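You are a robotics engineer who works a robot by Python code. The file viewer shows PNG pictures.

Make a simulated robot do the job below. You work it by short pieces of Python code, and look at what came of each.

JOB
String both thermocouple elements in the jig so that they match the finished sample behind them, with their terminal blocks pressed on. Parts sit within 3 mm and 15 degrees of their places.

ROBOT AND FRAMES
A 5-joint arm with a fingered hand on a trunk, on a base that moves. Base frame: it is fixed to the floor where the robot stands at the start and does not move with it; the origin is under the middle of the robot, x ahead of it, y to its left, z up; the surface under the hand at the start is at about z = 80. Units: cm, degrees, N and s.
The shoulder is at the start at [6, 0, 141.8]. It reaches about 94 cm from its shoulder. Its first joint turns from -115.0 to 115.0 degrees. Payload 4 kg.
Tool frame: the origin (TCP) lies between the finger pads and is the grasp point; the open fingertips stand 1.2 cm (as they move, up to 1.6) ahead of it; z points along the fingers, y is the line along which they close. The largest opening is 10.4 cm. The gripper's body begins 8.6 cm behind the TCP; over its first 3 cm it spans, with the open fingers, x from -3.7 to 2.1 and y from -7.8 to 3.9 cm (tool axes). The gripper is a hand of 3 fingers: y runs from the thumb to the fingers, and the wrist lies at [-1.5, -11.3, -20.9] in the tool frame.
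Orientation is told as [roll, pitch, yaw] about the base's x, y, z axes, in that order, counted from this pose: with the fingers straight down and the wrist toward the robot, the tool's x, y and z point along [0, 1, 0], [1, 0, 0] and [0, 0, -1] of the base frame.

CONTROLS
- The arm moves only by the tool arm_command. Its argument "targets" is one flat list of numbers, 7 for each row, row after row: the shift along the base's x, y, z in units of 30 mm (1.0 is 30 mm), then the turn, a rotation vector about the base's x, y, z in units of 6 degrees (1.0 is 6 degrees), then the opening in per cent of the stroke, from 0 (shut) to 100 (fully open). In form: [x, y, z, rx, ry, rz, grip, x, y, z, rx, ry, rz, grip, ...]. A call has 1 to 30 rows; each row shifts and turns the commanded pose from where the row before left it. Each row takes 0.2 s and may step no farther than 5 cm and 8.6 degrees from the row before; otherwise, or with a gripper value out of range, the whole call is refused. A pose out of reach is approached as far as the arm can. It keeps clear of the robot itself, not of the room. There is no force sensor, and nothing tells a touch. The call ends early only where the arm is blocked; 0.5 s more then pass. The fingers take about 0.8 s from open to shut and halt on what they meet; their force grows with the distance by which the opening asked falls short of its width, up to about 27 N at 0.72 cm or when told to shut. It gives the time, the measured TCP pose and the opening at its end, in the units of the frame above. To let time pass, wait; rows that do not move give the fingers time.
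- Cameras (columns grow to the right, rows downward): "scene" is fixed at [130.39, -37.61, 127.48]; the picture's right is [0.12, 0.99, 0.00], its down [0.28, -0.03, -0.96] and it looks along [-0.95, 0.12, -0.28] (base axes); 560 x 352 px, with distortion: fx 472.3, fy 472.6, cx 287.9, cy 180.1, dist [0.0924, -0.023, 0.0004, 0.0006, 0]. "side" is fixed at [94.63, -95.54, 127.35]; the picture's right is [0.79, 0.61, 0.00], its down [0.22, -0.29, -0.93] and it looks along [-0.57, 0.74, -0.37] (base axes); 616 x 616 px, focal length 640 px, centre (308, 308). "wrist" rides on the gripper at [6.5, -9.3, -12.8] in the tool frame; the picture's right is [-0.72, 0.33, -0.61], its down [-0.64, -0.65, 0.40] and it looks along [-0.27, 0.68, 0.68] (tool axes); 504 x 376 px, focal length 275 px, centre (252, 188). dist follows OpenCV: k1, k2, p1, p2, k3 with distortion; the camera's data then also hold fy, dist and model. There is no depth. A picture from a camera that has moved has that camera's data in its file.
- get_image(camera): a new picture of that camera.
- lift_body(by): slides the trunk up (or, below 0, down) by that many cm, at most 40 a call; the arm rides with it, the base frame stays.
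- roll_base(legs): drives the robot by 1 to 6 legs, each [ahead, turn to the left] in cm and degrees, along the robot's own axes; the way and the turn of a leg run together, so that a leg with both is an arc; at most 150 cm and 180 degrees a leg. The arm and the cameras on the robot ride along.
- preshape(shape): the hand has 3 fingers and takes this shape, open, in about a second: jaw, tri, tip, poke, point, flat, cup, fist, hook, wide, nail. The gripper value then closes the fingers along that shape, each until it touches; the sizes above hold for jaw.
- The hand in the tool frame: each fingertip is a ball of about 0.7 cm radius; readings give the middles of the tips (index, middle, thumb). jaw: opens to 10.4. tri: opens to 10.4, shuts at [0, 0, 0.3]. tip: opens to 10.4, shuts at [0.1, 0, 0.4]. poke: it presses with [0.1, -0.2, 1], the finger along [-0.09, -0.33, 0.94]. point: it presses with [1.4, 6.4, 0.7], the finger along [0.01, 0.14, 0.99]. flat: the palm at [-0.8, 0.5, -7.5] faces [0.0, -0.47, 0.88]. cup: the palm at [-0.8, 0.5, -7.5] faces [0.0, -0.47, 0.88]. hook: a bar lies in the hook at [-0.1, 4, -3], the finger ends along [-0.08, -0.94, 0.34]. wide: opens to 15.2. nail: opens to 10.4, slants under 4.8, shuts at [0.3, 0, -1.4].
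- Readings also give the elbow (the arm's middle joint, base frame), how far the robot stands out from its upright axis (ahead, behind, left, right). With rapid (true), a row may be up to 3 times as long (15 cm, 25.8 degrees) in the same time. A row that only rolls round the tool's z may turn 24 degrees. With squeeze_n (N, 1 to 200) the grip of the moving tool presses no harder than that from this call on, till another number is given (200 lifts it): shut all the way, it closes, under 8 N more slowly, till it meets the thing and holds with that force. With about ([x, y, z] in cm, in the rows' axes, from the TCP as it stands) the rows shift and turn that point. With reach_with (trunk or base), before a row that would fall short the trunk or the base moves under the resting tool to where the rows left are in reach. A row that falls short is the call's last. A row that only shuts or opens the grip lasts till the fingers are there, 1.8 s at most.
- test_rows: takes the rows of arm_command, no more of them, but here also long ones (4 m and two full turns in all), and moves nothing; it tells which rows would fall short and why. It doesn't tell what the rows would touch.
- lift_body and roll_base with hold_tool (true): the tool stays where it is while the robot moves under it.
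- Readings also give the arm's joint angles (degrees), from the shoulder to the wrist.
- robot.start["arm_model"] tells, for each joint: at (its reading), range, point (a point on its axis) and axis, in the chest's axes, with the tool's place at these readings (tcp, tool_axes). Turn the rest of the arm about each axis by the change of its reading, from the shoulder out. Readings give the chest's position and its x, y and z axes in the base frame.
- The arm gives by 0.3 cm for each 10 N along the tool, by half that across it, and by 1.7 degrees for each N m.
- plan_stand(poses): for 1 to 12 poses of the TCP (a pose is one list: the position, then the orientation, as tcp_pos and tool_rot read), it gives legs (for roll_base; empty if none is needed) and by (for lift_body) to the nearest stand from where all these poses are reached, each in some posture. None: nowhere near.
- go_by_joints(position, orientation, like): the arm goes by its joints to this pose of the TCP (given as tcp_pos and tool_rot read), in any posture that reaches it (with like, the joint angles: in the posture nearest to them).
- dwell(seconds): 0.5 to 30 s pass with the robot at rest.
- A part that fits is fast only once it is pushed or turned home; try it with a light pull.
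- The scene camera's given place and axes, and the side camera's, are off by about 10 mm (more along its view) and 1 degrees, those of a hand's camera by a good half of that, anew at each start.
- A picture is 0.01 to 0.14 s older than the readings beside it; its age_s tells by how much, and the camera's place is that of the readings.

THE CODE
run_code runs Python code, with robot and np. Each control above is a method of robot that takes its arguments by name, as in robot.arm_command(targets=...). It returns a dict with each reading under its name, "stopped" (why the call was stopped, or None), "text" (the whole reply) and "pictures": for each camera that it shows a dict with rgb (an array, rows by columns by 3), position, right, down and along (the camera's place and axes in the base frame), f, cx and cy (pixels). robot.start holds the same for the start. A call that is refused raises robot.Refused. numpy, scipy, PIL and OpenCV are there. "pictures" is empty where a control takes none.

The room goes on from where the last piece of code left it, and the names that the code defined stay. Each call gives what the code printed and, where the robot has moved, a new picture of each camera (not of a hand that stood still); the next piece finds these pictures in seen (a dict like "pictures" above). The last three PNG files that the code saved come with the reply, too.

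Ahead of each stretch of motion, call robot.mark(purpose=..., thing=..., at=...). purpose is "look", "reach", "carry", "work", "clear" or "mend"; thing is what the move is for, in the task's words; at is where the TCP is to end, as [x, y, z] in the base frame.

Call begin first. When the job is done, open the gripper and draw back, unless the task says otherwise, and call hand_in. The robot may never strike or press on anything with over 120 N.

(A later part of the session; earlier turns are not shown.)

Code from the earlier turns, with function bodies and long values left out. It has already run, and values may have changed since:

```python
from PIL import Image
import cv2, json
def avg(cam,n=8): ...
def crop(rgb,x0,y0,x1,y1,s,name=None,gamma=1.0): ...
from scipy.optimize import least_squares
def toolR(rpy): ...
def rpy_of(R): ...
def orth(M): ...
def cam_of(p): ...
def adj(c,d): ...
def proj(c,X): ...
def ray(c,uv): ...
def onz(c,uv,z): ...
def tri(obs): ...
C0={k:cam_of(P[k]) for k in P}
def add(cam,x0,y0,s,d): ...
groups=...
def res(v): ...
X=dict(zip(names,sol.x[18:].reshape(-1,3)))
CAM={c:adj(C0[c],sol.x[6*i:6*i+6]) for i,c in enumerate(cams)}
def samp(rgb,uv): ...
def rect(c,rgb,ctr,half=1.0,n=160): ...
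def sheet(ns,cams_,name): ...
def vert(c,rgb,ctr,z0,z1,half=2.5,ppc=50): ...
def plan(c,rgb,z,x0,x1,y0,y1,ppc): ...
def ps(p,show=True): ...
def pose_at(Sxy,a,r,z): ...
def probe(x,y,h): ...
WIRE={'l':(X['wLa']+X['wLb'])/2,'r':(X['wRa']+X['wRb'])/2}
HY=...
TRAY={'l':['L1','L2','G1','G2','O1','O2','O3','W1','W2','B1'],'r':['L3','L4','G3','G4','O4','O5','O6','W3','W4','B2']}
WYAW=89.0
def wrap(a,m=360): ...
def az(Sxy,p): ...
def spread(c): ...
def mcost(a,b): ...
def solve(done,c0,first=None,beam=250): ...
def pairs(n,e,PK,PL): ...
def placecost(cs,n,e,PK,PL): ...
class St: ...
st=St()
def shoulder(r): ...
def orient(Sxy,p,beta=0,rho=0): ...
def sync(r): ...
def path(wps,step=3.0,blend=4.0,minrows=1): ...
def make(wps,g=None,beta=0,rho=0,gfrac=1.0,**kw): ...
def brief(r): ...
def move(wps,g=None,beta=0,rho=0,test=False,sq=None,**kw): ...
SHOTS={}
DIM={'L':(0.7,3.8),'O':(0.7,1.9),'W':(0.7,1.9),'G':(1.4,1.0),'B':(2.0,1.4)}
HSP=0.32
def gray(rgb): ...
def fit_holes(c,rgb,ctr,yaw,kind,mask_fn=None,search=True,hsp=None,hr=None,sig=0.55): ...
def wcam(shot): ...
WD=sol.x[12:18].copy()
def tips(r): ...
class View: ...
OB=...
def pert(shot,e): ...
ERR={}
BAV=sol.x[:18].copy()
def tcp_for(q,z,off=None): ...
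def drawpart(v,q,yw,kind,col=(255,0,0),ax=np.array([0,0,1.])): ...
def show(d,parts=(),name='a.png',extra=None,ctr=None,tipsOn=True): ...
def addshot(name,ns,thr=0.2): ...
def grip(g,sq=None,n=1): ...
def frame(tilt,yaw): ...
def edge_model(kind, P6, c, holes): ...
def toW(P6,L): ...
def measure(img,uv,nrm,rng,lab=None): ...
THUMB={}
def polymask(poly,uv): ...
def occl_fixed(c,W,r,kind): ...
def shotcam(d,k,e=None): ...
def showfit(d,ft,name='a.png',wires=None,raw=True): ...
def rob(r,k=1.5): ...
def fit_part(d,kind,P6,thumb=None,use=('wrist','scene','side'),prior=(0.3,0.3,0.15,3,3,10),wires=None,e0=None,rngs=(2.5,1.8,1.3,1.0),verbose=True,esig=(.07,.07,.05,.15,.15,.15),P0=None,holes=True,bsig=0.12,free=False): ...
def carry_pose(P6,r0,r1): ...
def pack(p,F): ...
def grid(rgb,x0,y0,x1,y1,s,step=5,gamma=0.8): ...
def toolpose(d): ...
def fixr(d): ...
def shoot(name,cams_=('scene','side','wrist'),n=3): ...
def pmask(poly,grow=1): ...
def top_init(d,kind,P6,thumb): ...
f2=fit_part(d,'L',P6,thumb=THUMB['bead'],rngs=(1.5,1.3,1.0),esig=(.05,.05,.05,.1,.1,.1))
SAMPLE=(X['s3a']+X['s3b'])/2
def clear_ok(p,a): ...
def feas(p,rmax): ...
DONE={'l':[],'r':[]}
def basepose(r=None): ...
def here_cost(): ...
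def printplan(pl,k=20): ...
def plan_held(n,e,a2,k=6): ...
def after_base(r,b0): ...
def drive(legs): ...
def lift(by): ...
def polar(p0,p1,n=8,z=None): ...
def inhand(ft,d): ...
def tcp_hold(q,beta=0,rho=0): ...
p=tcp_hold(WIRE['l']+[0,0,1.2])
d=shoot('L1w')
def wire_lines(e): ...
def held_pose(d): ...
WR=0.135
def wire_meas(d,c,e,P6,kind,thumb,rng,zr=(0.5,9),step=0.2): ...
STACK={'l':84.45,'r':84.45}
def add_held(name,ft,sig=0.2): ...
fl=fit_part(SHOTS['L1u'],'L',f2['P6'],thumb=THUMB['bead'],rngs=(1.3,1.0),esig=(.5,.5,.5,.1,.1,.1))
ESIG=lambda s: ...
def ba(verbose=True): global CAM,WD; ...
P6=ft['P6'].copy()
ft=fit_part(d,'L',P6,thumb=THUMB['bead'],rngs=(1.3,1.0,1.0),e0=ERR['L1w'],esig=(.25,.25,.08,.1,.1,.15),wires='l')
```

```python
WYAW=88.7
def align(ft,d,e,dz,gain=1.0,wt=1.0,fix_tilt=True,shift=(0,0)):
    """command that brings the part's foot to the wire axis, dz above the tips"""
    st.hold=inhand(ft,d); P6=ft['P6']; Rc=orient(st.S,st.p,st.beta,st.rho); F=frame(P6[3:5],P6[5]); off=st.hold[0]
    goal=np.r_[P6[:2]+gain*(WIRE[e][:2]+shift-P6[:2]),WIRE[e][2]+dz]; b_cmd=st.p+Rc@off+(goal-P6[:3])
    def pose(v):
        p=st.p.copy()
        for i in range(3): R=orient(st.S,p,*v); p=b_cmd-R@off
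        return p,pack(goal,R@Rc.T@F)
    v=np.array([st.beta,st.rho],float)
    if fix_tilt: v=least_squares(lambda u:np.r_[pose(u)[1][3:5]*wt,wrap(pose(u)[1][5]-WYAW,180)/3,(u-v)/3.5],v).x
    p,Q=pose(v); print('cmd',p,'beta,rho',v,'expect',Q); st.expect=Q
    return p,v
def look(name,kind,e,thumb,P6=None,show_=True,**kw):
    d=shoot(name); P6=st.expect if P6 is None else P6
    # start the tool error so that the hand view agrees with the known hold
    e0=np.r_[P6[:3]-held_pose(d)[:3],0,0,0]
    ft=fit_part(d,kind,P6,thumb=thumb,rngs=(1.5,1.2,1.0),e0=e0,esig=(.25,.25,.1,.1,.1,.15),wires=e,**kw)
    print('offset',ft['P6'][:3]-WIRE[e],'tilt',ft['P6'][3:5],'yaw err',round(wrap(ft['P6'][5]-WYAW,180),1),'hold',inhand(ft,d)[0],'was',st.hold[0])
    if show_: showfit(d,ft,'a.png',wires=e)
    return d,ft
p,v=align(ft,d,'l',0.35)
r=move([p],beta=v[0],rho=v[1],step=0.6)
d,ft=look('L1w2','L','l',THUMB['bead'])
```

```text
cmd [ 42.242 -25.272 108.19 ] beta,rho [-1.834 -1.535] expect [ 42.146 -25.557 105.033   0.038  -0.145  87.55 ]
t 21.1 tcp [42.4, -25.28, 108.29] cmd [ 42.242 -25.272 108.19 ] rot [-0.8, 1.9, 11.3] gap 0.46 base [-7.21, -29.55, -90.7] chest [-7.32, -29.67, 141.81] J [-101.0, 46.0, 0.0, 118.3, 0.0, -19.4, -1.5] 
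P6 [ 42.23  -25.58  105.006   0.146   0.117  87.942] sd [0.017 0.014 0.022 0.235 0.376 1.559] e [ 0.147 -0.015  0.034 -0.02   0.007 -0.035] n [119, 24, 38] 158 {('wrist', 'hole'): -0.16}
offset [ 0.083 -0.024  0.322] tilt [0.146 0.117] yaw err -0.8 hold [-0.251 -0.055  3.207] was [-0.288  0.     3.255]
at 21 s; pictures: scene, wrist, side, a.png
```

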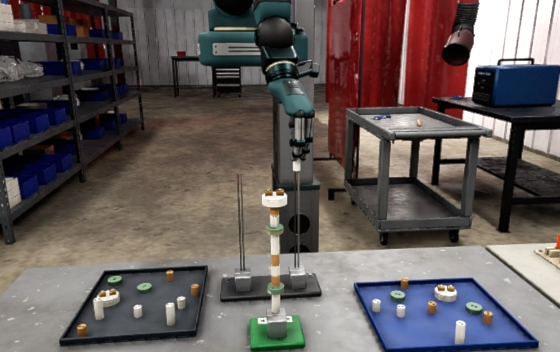

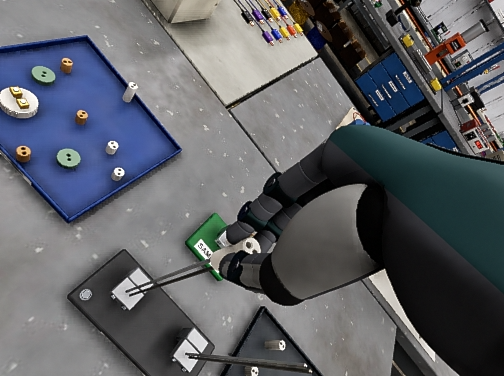

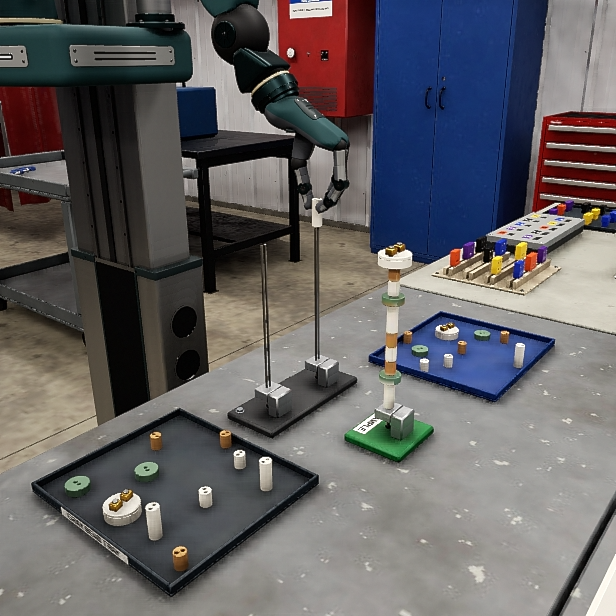

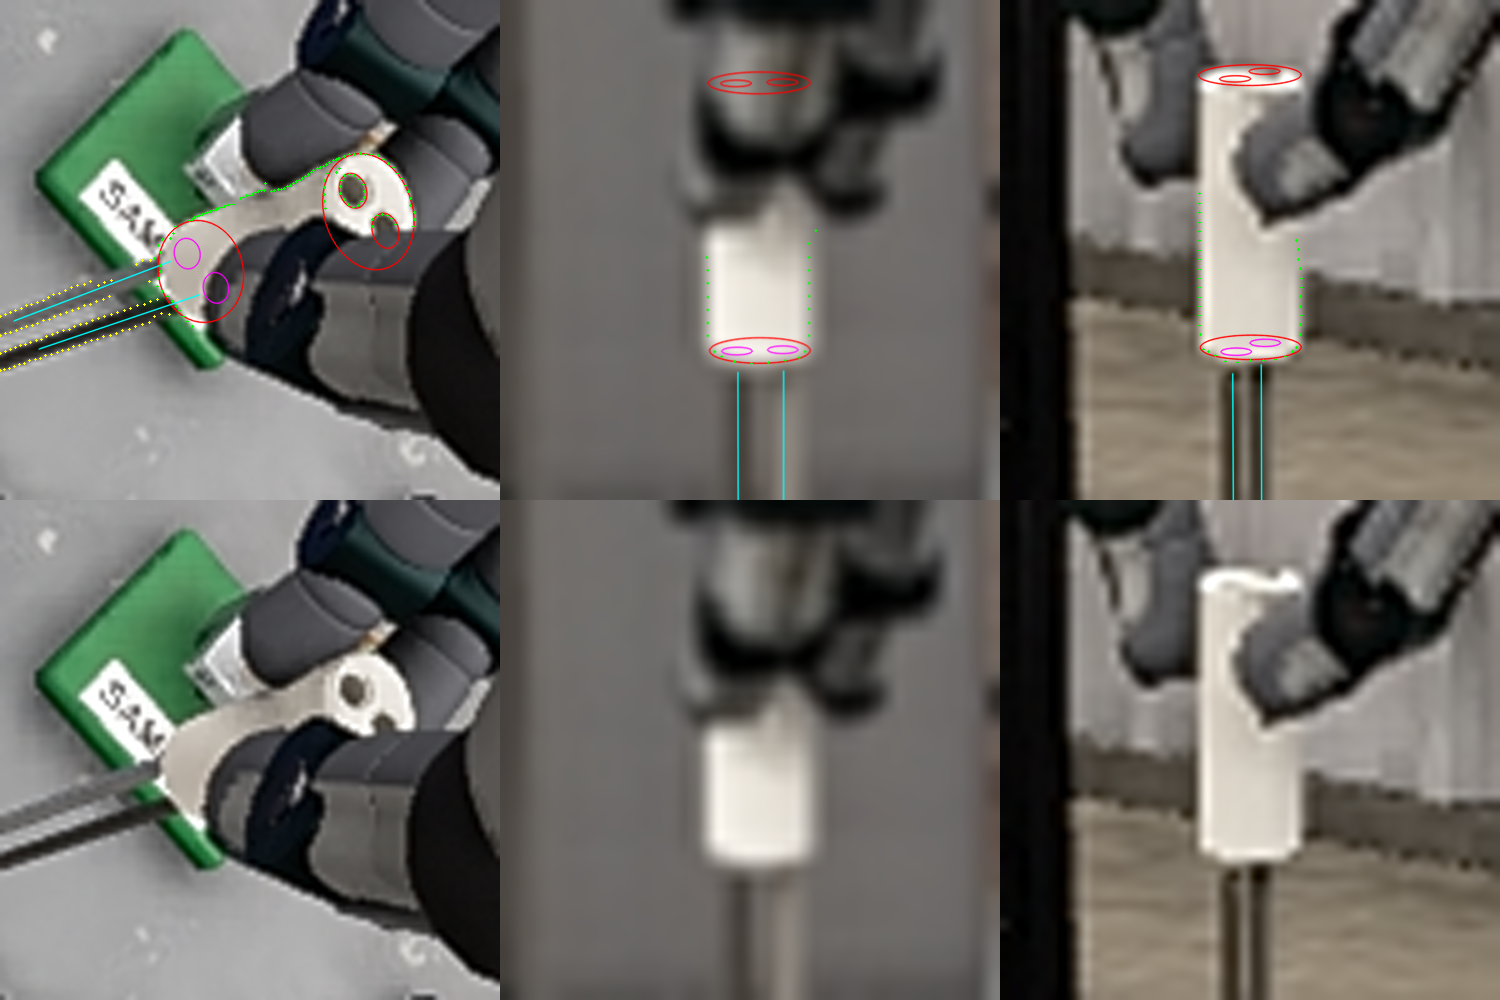

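```python
robot.mark(purpose='work',thing='thread long white bead on the left wires',at=[42.2,-25.3,104.5])
p,v=align(ft,d,'l',0.15,fix_tilt=False)
r=move([p,p-[0,0,0.65]],beta=v[0],rho=v[1],step=0.25,blend=0.05)
st.expect[2]-=0.65
d,ft=look('L1w3','L','l',THUMB['bead'])
```

```text
cmd [ 42.158 -25.249 108.017] beta,rho [-1.834 -1.535] expect [ 42.146 -25.557 104.833   0.146   0.117  87.985]
t 22.7 tcp [42.25, -25.26, 107.46] cmd [ 42.158 -25.249 107.367] rot [-0.8, 1.8, 11.3] gap 0.46 base [-7.21, -29.55, -90.7] chest [-7.34, -29.66, 141.81] J [-101.0, 47.2, 0.0, 118.0, 0.0, -20.4, -1.5] 
P6 [ 42.221 -25.582 104.25    0.035  -0.45   87.148] sd [0.017 0.014 0.022 0.24  0.367 1.596] e [ 0.123 -0.066  0.048 -0.018  0.01  -0.028] n [118, 25, 39] 146 {('wrist', 'hole'): -0.16}
offset [ 0.075 -0.025 -0.433] tilt [ 0.035 -0.45 ] yaw err -1.6 hold [-0.287  0.004  3.248] was [-0.251 -0.055  3.207]
at 23 s; pictures: scene, wrist, side, a.png
```

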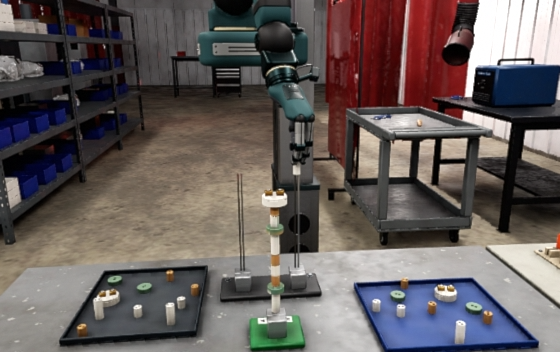

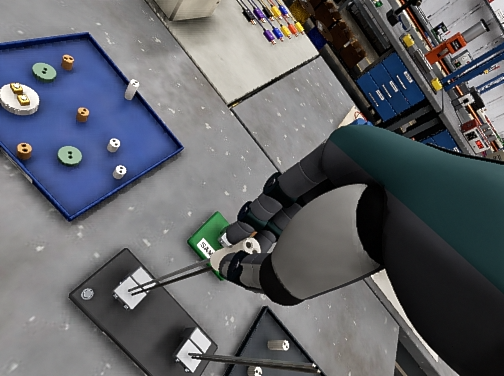

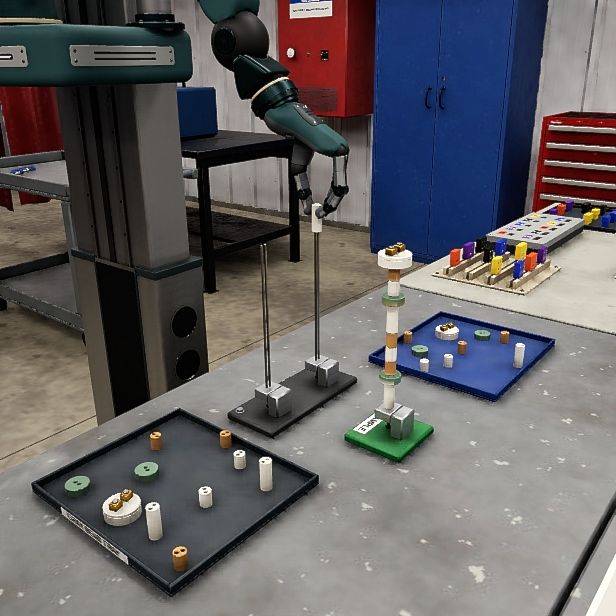

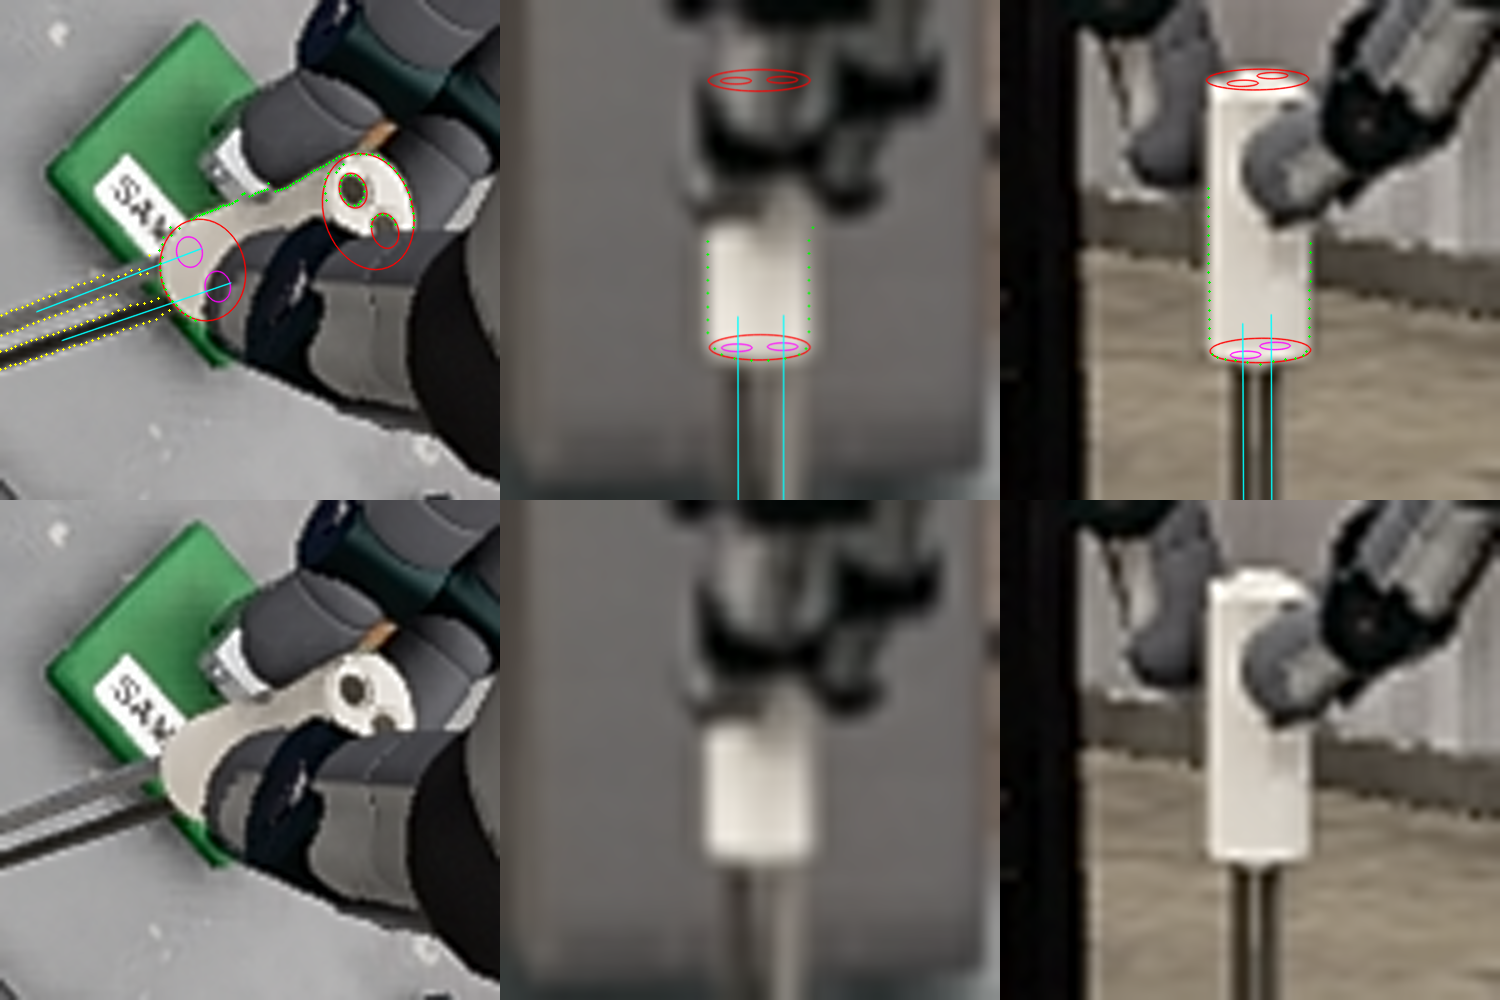

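```python
r=move([st.p+[-0.04,0.01,-4.0]],beta=st.beta,rho=st.rho,step=0.8)
st.expect=ft['P6']+[-0.04,0,-4.0,0,0,0]
d,ft=look('L1w4','L','l',THUMB['bead'])
```

```text
t 24.6 tcp [42.11, -25.26, 103.45] cmd [ 42.118 -25.239 103.367] rot [-0.9, 1.8, 11.3] gap 0.46 base [-7.21, -29.55, -90.7] chest [-7.33, -29.66, 141.81] J [-101.0, 53.8, 0.0, 115.2, 0.0, -24.1, -1.5] 
P6 [ 42.143 -25.604 100.195   0.143  -0.605  89.392] sd [0.018 0.014 0.023 0.251 0.392 2.55 ] e [ 0.055 -0.024  0.008  0.001 -0.003 -0.007] n [110, 25, 39] 68 {('wrist', 'side'): -0.08, ('wrist', 'hole'): 0.24}
offset [-0.003 -0.047 -4.488] tilt [ 0.143 -0.605] yaw err 0.7 hold [-0.304  0.061  3.291] was [-0.251 -0.055  3.207]
at 25 s; pictures: scene, wrist, side, a.png
```

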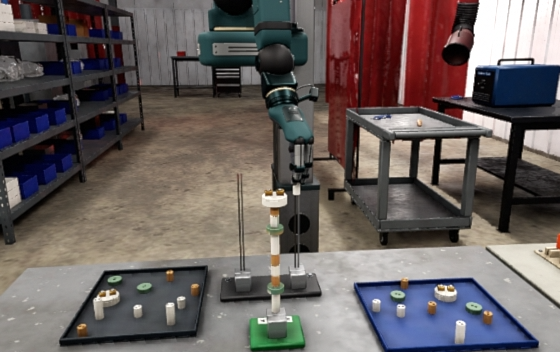

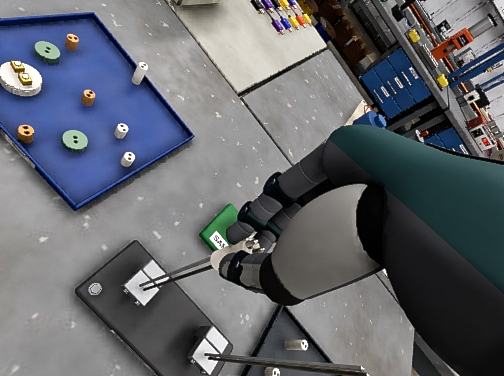

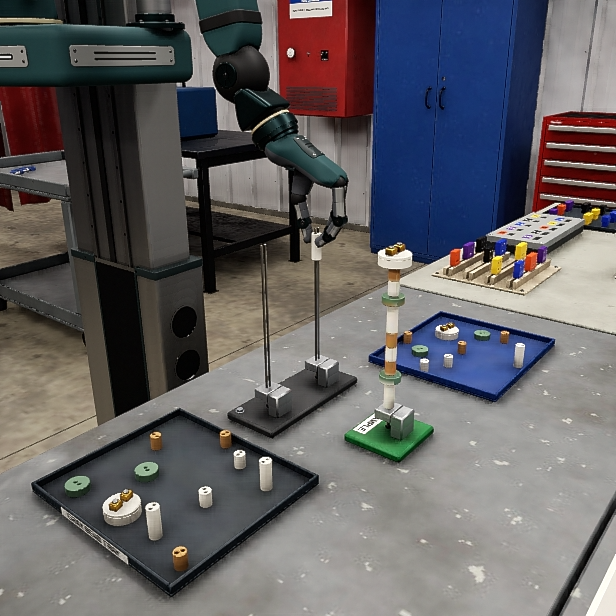

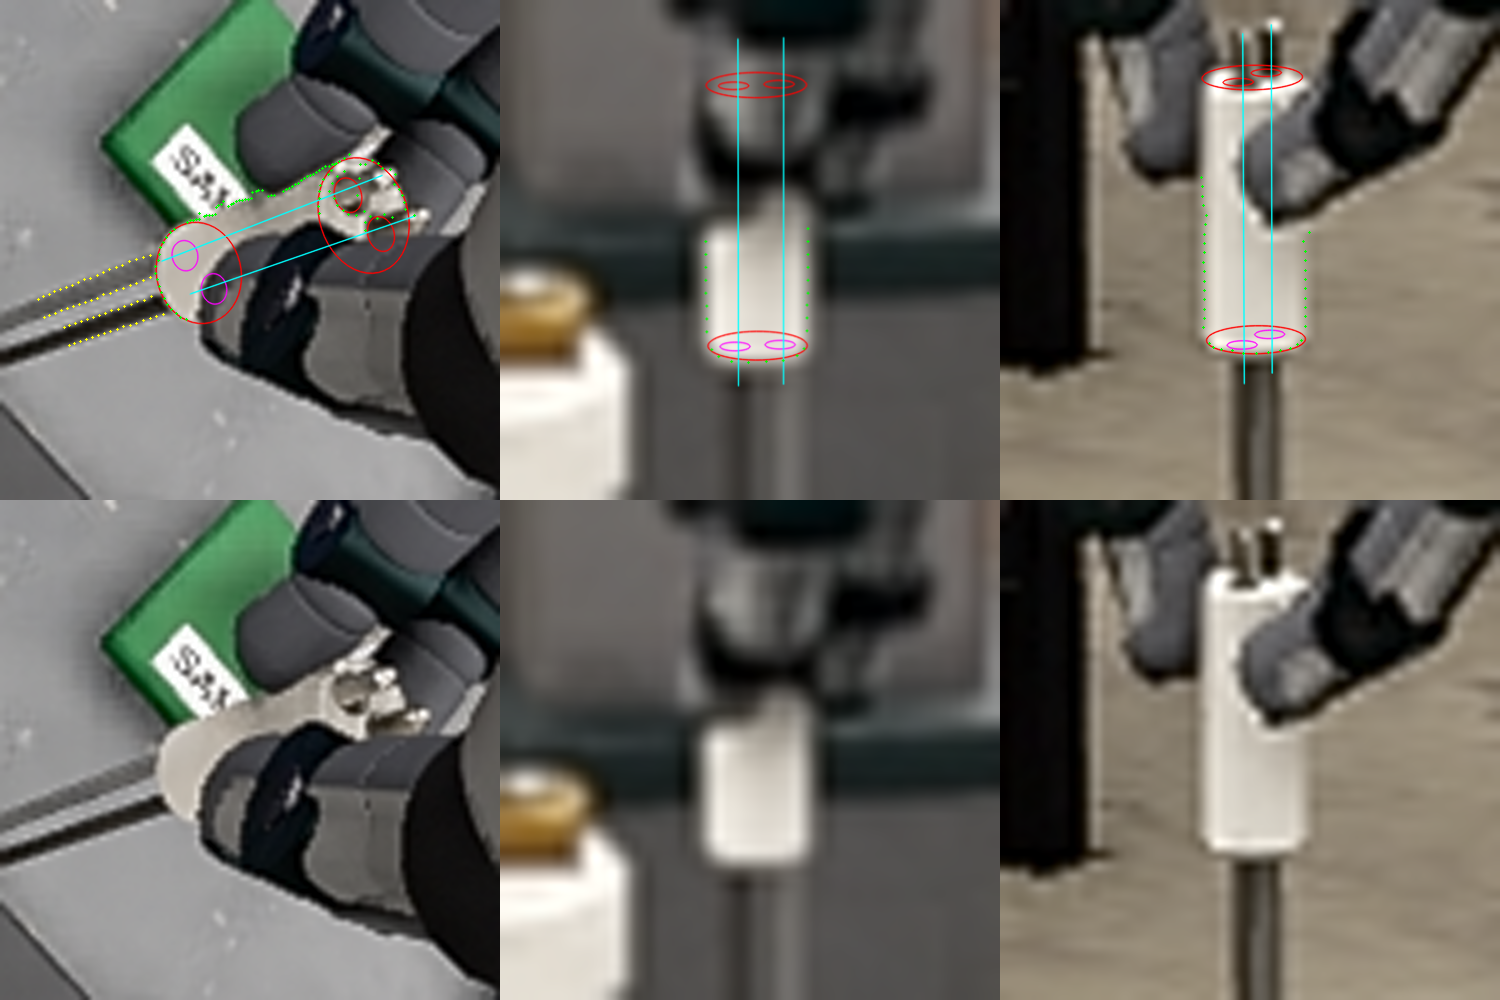

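```python
robot.mark(purpose='clear',thing='long white bead on the left element',at=[42.1,-25.2,109])
r=grip(30)
def stackview(d,name='b.png'):
    Image.fromarray(np.hstack([vert(CAM[c],d[c]['rgb'],q,82.5,107.5,2.5,40) for q in [WIRE['r'],SAMPLE,WIRE['l']] for c in ['scene','side']])).save(name)
d=shoot('L1r'); stackview(d)
DONE['l'].append('L1'); STACK['l']+=3.8
tot,pl=solve(DONE,here_cost(),beam=150); print(tot); printplan(pl)
```

```text
t 25.8 tcp [42.12, -25.26, 103.47] cmd [ 42.118 -25.239 103.367] rot [-0.9, 1.8, 11.3] gap 2.93 base [-7.21, -29.55, -90.7] chest [-7.34, -29.67, 141.81] J [-101.0, 53.8, 0.0, 115.1, 0.0, -24.1, -1.5] 
[[0.68, 2.3, 0.41], [-1.07, 2.23, 0.39], [-0.04, -2.44, 0.32]]
125.79918831862665
L4 r [-30.0, -90.0, -27.0] [17.0, -90.0, -45.0]
G1 l [17.0, -90.0, -19.0] [-33.0, -90.0, 14.0]
O1 l [20.0, -90.0, -20.0] [-24.0, -90.0, 3.0]
G4 r [-24.0, -90.0, -39.0] [-83.0, -45.0, 47.0]
O5 r [-83.0, -45.0, 41.0] [-83.0, -45.0, 47.0]
W4 r [-83.0, -45.0, 30.0] [-3.0, -90.0, -31.0]
W2 l [-3.0, -90.0, -1.0] [-33.0, -90.0, 14.0]
O6 r [-33.0, -90.0, -23.0] [-32.0, -90.0, 0.0]
O3 l [-7.0, -90.0, 15.0] [32.0, 0.0, -54.0]
L2 l [32.0, 0.0, -28.0] [-85.0, 90.0, 46.0]
L3 r [-85.0, 90.0, 25.0] [-73.0, 90.0, 30.0]
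G3 r [-85.0, 90.0, 24.0] [9.0, 45.0, -49.0]
G2 l [9.0, 90.0, -10.0] [-73.0, 90.0, 39.0]
W3 r [-73.0, 90.0, 17.0] [-50.0, 90.0, 7.0]
W1 l [-20.0, 90.0, 0.0] [-87.0, 90.0, 47.0]
O4 r [-87.0, 90.0, 33.0] [18.0, 45.0, -54.0]
O2 l [18.0, 45.0, -24.0] [-73.0, 90.0, 39.0]
B2 r [-73.0, 90.0, 4.0] [-37.0, 90.0, -8.0]
B1 l [-37.0, 90.0, 29.0] [-76.0, 90.0, 41.0]
at 26 s; pictures: scene, wrist, side, b.png
```

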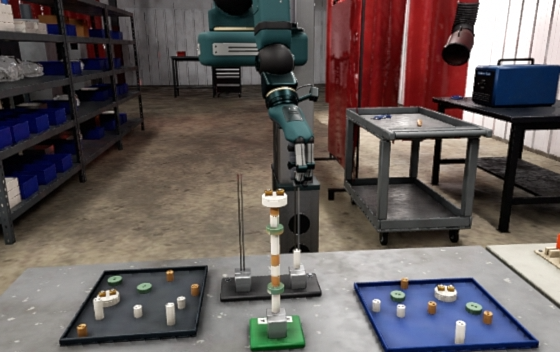

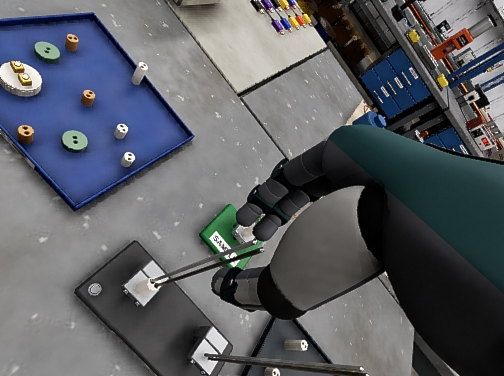

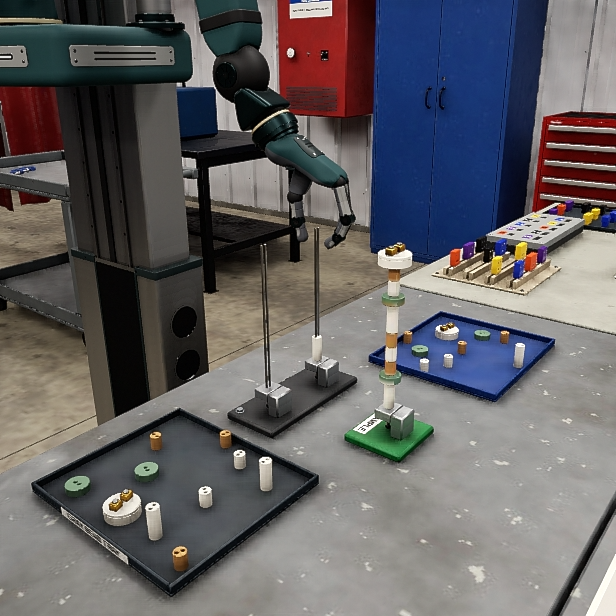

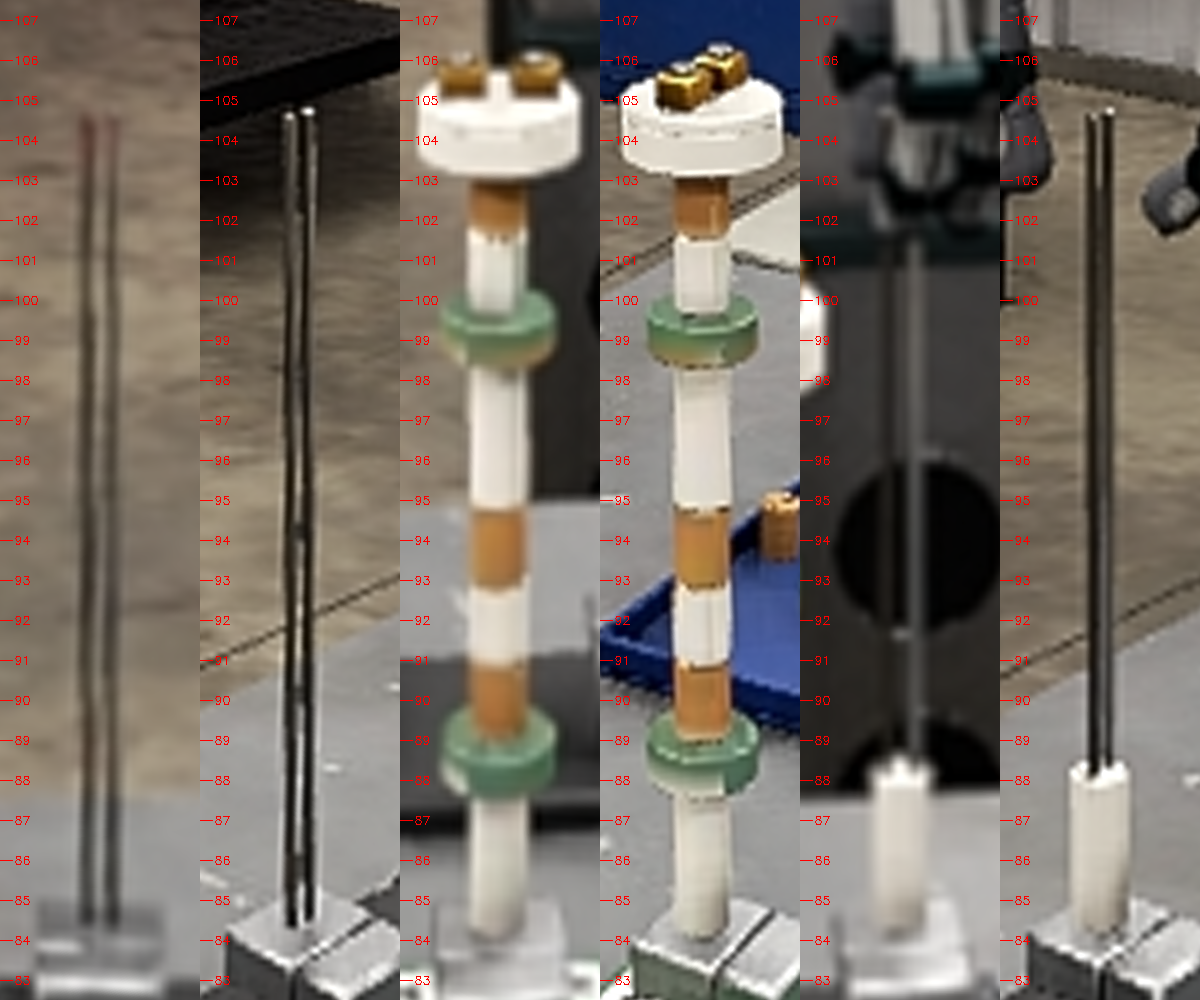

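```python
NEST=np.array([-0.27,-0.08]); SAFE=108.5
NAME={'L':'long white bead','O':'orange bead','W':'short white bead','G':'green disc','B':'terminal block'}
SIDE={'l':'left','r':'right'}
def trayof(n): return 'l' if n in TRAY['l'] else 'r'
def label(n): return NAME[n[0]]+(' (blue tray)' if trayof(n)=='l' else ' (dark tray)')
def topz(n): return X['O1'][2]-1.9+DIM[n[0]][1]
def remaining(): return [n for e in 'lr' for n in TRAY[e] if n not in DONE['l']+DONE['r'] and n!=getattr(st,'held',None)]
def survey(name,target=None):
    d=SHOTS[name]; c=wcam(d); out={}; msk=pmask(HANDPOLY,2)
    for n in remaining():
        if n[0]=='B': continue
        u=proj(c,X[n]); dist=(X[n]-c['t'])@c['R'][:,2]
        if not(10<u[0]<494 and 10<u[1]<366) or not 5<dist<36: continue
        if n!=target and not msk[int(u[1]),int(u[0])]: continue
        q,yw,e=fit_holes(c,d['wrist']['rgb'],X[n],HY[n],n[0]); out[n]=(q,yw,e,dist)
        if e<0.2:
            OB.append((name,'wrist',n,proj(c,q),0.15)); w=1/(dist**2*(e+0.03)); w0=HW.get(n,0); HY[n]=HY[n]+wrap(yw-HY[n],180)*w/(w+w0); HW[n]=w+w0
    print({n:(np.round(q-X[n],2)[:2].tolist(),round(float(yw),1),round(float(e),2)) for n,(q,yw,e,_) in out.items()})
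    return out
HW={n:0.03 for n in ['L2','G1','G2','O1','O2','O3','W1','W2']}
HANDPOLY=[(228,215),(245,180),(275,150),(340,120),(504,150),(504,376),(410,376),(380,290),(280,325),(205,300),(205,262),(262,258),(255,238)]
def reach(n,hover=4.0,g=30,rise=True):
    q=X[n]; p=tcp_for(q,topz(n)+hover)
    robot.mark(purpose='reach',thing=label(n),at=[float(q[0]),float(q[1]),float(topz(n))])
    wps=[]; p0=st.p
    if st.p[2]<SAFE-0.5 and rise: p0=np.r_[st.p[:2],SAFE+0.5]; wps.append(p0)
    wps+=[np.r_[w] for w in polar(p0,np.r_[p[:2],max(p0[2],SAFE)],n=max(1,int(np.linalg.norm(p[:2]-p0[:2])/14)))]+[p]
    st.wps=wps
    return move(wps,g=g,step=4.0,blend=3.0 if len(wps)>2 and st.p[2]<SAFE-0.5 else 5.0)
r=reach('L4'); d=shoot('L4h'); o=survey('L4h','L4')
show(d,[(X['L4'],HY['L4'],'L')],ctr=X['L4']+[0,0,2])
```

```text
t 29.8 tcp [49.15, -62.44, 88.18] cmd [ 49.168 -62.384  88.139] rot [-0.1, 0.0, -26.5] gap 2.93 base [-7.21, -29.55, -90.7] chest [-7.33, -29.68, 141.81] J [-64.2, 86.1, 0.0, 71.0, 0.0, -14.1, -0.1] 
{'L4': ([0.04, -0.05], 107.3, 0.27), 'O6': ([0.11, -0.06], 67.0, 0.07), 'W4': ([0.08, -0.03], 143.6, 0.04)}
at 30 s; pictures: scene, wrist, side, a.png
```

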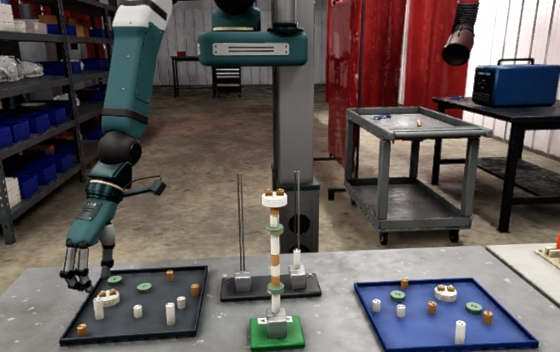

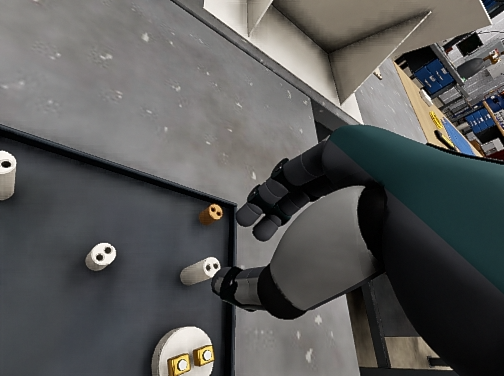

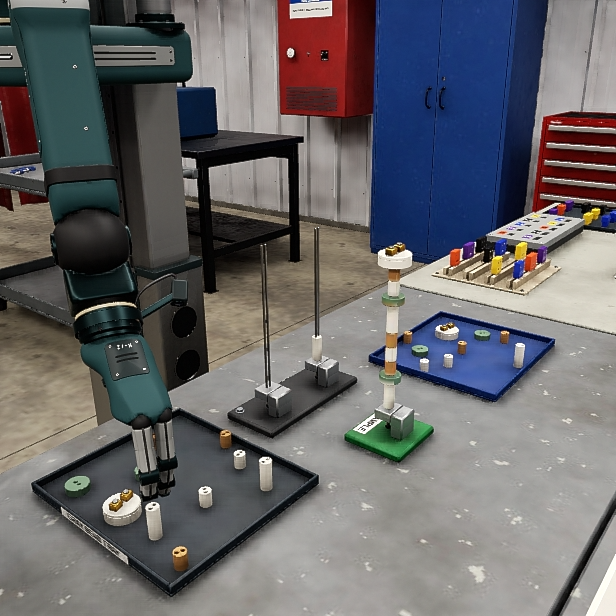

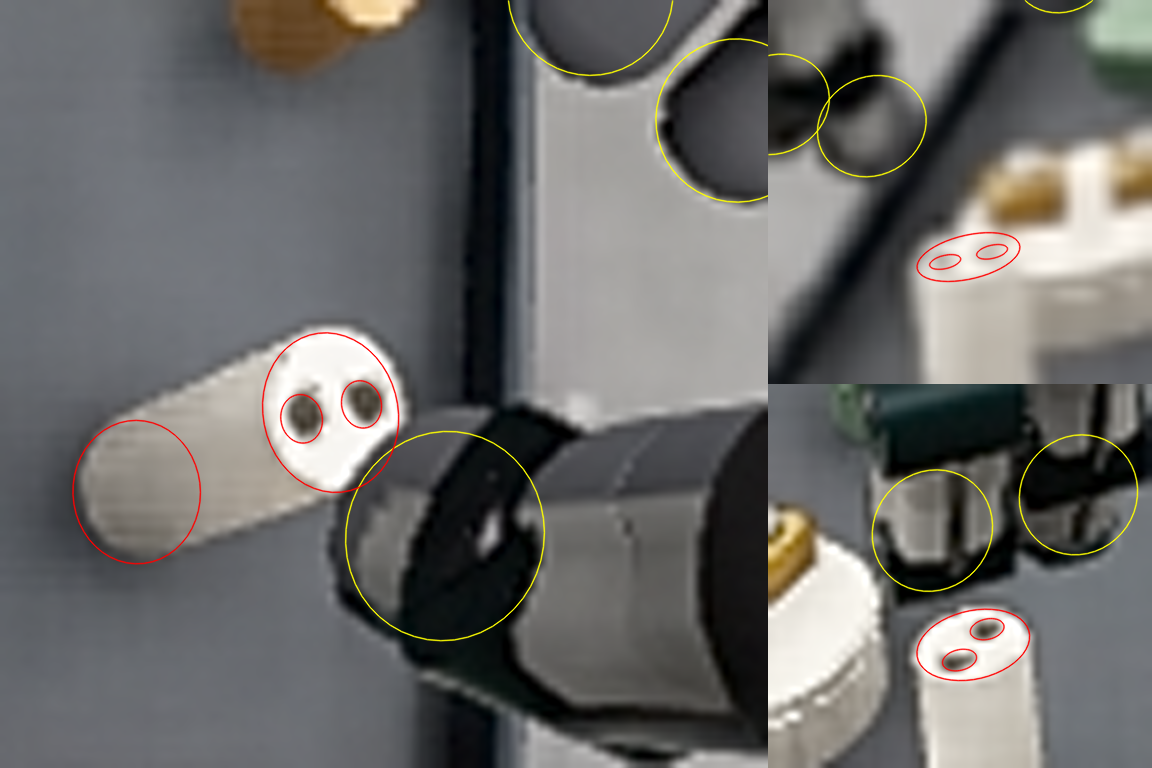

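```python
GZ={'L':-0.5,'O':-0.15,'W':-0.15,'G':0.15,'B':-0.1}
def intool(q,d): return (q-d['r']['tcp_pos'])@toolR(d['r']['tool_rot'])
def descend(n,q,d,g=25,gz=None,off=None):
    gz=GZ[n[0]] if gz is None else gz; corr=d['cmd']-d['r']['tcp_pos']
    p=tcp_for(q,topz(n)+gz,off)+corr*[1,1,0.7]
    return move([np.r_[p[:2],(p[2]+st.p[2])/2],p],g=g,step=1.5,blend=1.5)
def check(n,name,mask=None):
    d=shoot(name); q0=X[n].copy(); q0[2]=topz(n)
    q,yw,e=fit_holes(wcam(d),d['wrist']['rgb'],q0,HY[n],n[0],mask_fn=mask); t=intool(q,d)
    print('part in tool',t,'yaw',round(yw,1),'err',round(e,2)); return d,q,yw,t,e
def grasp_lift(n,e,q,yw,sq=5,to=None):
    k=n[0]; d0=SHOTS[n+'g']; R=toolR(d0['r']['tool_rot'])
    st.hold=(intool(q-[0,0,DIM[k][1]],d0),R.T@frame((0,0),yw)); print('hold before closing',st.hold[0])
    grip(0,sq); st.held=n
    robot.mark(purpose='carry',thing=NAME[k]+' to the '+SIDE[e]+' element',at=[float(v) for v in WIRE[e]])
    z=107.5+st.hold[0][2]
    return move([st.p+[0,0,4],np.r_[st.p[:2] if to is None else to,z]],step=3.6)
def held_fit(name,k,thumb,use=('wrist','scene','side'),**kw):
    d=shoot(name); P6=held_pose(d)
    if k!='B': P6=top_init(d,k,P6,thumb)
    ft=fit_part(d,k,P6,thumb=thumb,rngs=(1.5,1.2,1.0),esig=(.2,.2,.08,.1,.1,.15),use=use,**kw); st.hold=inhand(ft,d)
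    showfit(d,ft,'a.png'); kap=ft['P6'][5]-d['r']['tool_rot'][2]; a2=wrap(WYAW-kap,180)
    print('hold',st.hold[0],'tilt',ft['P6'][3:5],'needed bearing',round(a2,1)); return d,ft,a2
q=X['L4']+[0.07,-0.04,0]
r=descend('L4',q,d)
d,q,yw,t,e=check('L4','L4g')
if np.abs(t[:2]-NEST).max()<0.13 and e<0.25:
    r=grasp_lift('L4','r',q,yw); d,ft,a2=held_fit('L4u','L',THUMB['bead'])
else: show(d,[(q,yw,'L')])
```

```text
t 31.3 tcp [49.05, -62.32, 83.6] cmd [ 49.02  -62.404  83.588] rot [-0.1, 0.0, -26.5] gap 2.67 base [-7.21, -29.55, -90.7] chest [-7.34, -29.67, 141.81] J [-64.1, 94.1, 0.0, 62.3, 0.0, -13.4, -0.2] 
part in tool [-0.299 -0.123 -0.457] yaw 106.0 err 0.07
hold before closing [-0.293 -0.123  3.343]
t 32.8 tcp [49.08, -62.33, 83.6] cmd [ 49.02  -62.404  83.588] rot [-0.1, 0.0, -26.5] gap 0.34 base [-7.21, -29.55, -90.7] chest [-7.34, -29.67, 141.81] J [-64.1, 94.2, 0.0, 62.2, 0.0, -13.4, -0.2] 
[[0.57, 1.07, 0.45], [-1.09, 1.09, 0.4], [-0.07, -1.11, 0.44]]
t 35.2 tcp [49.04, -62.43, 110.99] cmd [ 49.02  -62.404 110.843] rot [-0.2, -0.1, -26.5] gap 0.33 base [-7.21, -29.55, -90.7] chest [-7.34, -29.67, 141.81] J [-64.0, 51.7, 0.0, 95.9, 0.0, -4.7, -0.2] 
top shift [-0.08   0.278  0.   ] yaw 99.7 err 0.63
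P6 [ 48.899 -62.651 107.759   2.436   1.011 106.235] sd [0.014 0.013 0.015 0.595 0.449 2.201] e [ 0.367 -0.398  0.07   0.005  0.001 -0.001] n [78, 30, 53] None {('wrist', 'top'): 0.14, ('wrist', 'side'): -0.09, ('wrist', 'hole'): 0.09, ('scene', 'side'): 0.14, ('side', 'side'): 0.17}
hold [-0.012 -0.358  3.362] tilt [2.436 1.011] needed bearing -44.0
at 35 s; pictures: scene, wrist, side, a.png
```

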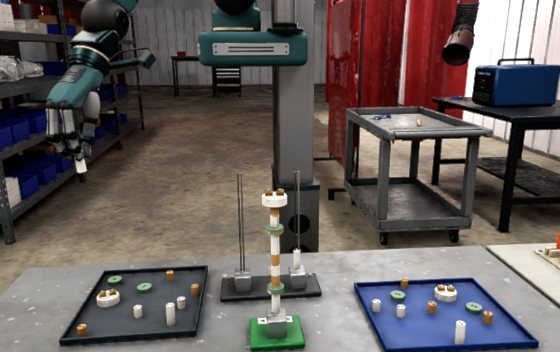

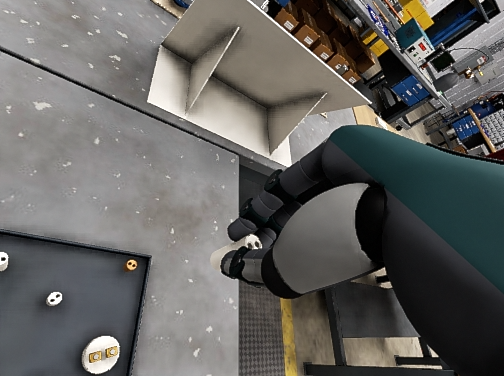

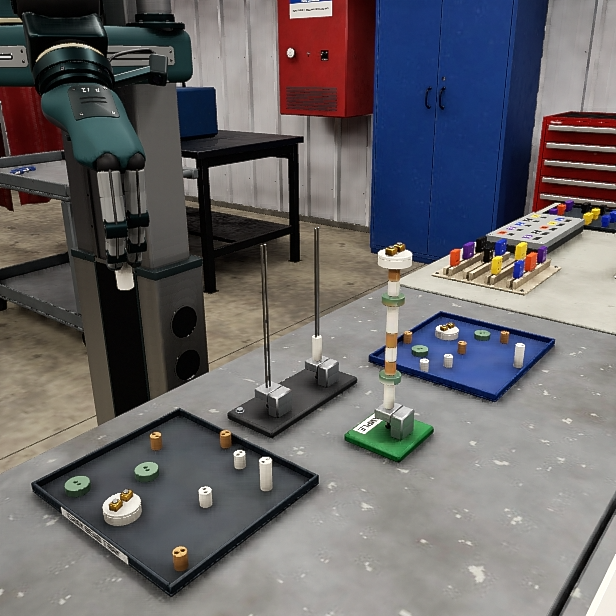

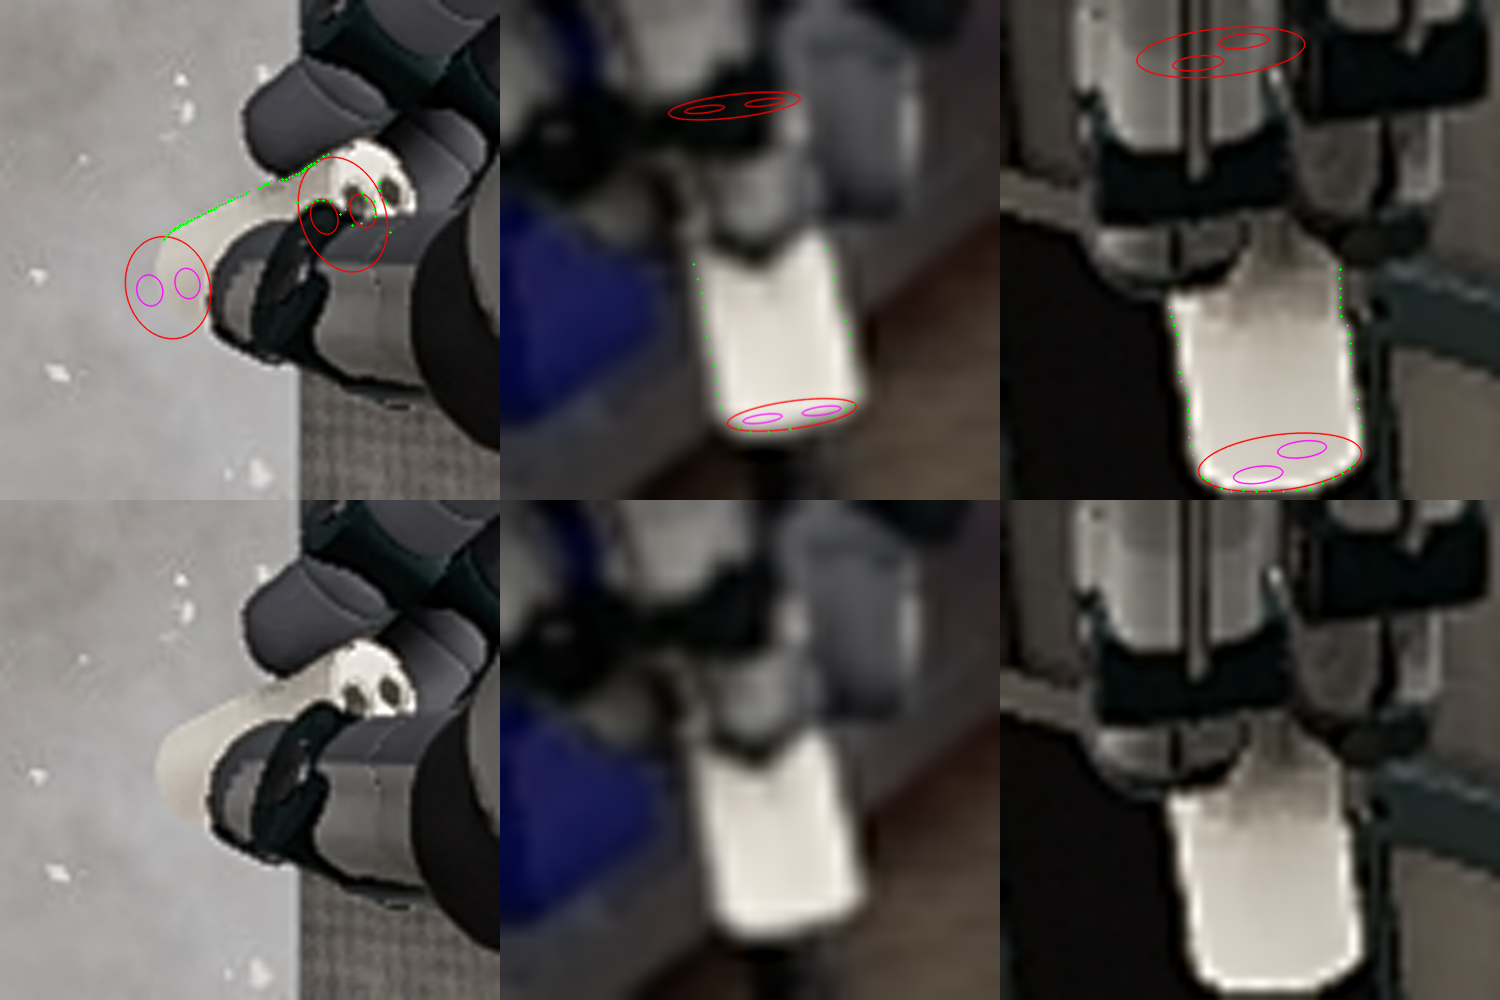

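```python
def polyview(s,poly):
    a=grid(SHOTS[s]['wrist']['rgb'],205,235,280,320,6,gamma=0.6)
    cv2.polylines(a,[np.round((np.array(poly)-[205,235])*6).astype(np.int32)],True,(255,0,0),1); return a
TREF={'L1u':THUMB['bead'],
      'L1g':[(213,285),(213,275),(219,267.5),(226,265),(233,264.5),(237,263.5),(242,265),(246,267.5),(254,266),(270,264),(290,245),(290,320),(240,320)]}
def thumbpoly(d):
    g=d['wrist']['rgb'].astype(np.float32); best=None
    for s,poly in TREF.items():
        ref=SHOTS[s]['wrist']['rgb'].astype(np.float32); pa=np.array(poly); x0,y0=int(pa[1,0])+5,int(pa[4,1])+2; x1,y1=x0+34,y0+23
        f=lambda a:np.sqrt(np.clip(a,0,120).mean(-1))
        m=cv2.matchTemplate(f(g[y0-12:y1+12,x0-10:x1+10]),f(ref[y0:y1,x0:x1]),cv2.TM_CCOEFF_NORMED); j,i=np.unravel_index(m.argmax(),m.shape); sh=np.array([i-10,j-12]); sc=m.max()-0.01*np.abs(sh).sum()
        if best is None or sc>best[0]: best=(sc,s,sh,m.max())
    return [tuple(p) for p in np.array(TREF[best[1]])+best[2]]
ss=['L1u','L1g','L4u','L1r','L4h','L1w']
ims=[polyview(s,thumbpoly(SHOTS[s])) for s in ss]
Image.fromarray(np.vstack([np.hstack(ims[:3]),np.hstack(ims[3:])])).save('b.png')
def held_fit(name,k,use=('wrist','scene','side'),again=False,**kw):
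    d=SHOTS[name] if again else shoot(name); P6=held_pose(d); st.thumb=thumbpoly(d)
    if k!='B': P6=top_init(d,k,P6,st.thumb)
    ft=fit_part(d,k,P6,thumb=st.thumb,rngs=(1.5,1.2,1.0),esig=(.2,.2,.08,.1,.1,.15),use=use,**kw); st.hold=inhand(ft,d)
    showfit(d,ft,'a.png'); kap=ft['P6'][5]-d['r']['tool_rot'][2]; a2=wrap(WYAW-kap,180)
    print('hold',st.hold[0],'tilt',ft['P6'][3:5],'needed bearing',round(a2,1)); return d,ft,a2
R=toolR(SHOTS['L4g']['r']['tool_rot']); st.hold=(np.array([-0.293,-0.123,3.343]),R.T@frame((0,0),106.0))
d,ft,a2=held_fit('L4u','L',again=True)
```

```text
top shift [ 0.258 -0.245  0.   ] yaw 108.1 err 0.11
P6 [ 48.892 -62.648 107.761   2.636   1.454 110.876] sd [0.013 0.01  0.015 0.391 0.326 1.52 ] e [ 0.103  0.059  0.078  0.004 -0.001 -0.001] n [109, 29, 53] None {('wrist', 'side'): -0.09, ('wrist', 'hole'): -0.2, ('scene', 'side'): 0.14, ('side', 'side'): 0.18}
hold [-0.305  0.076  3.369] tilt [2.636 1.454] needed bearing -48.6
at 35 s; pictures: b.png, a.png
```

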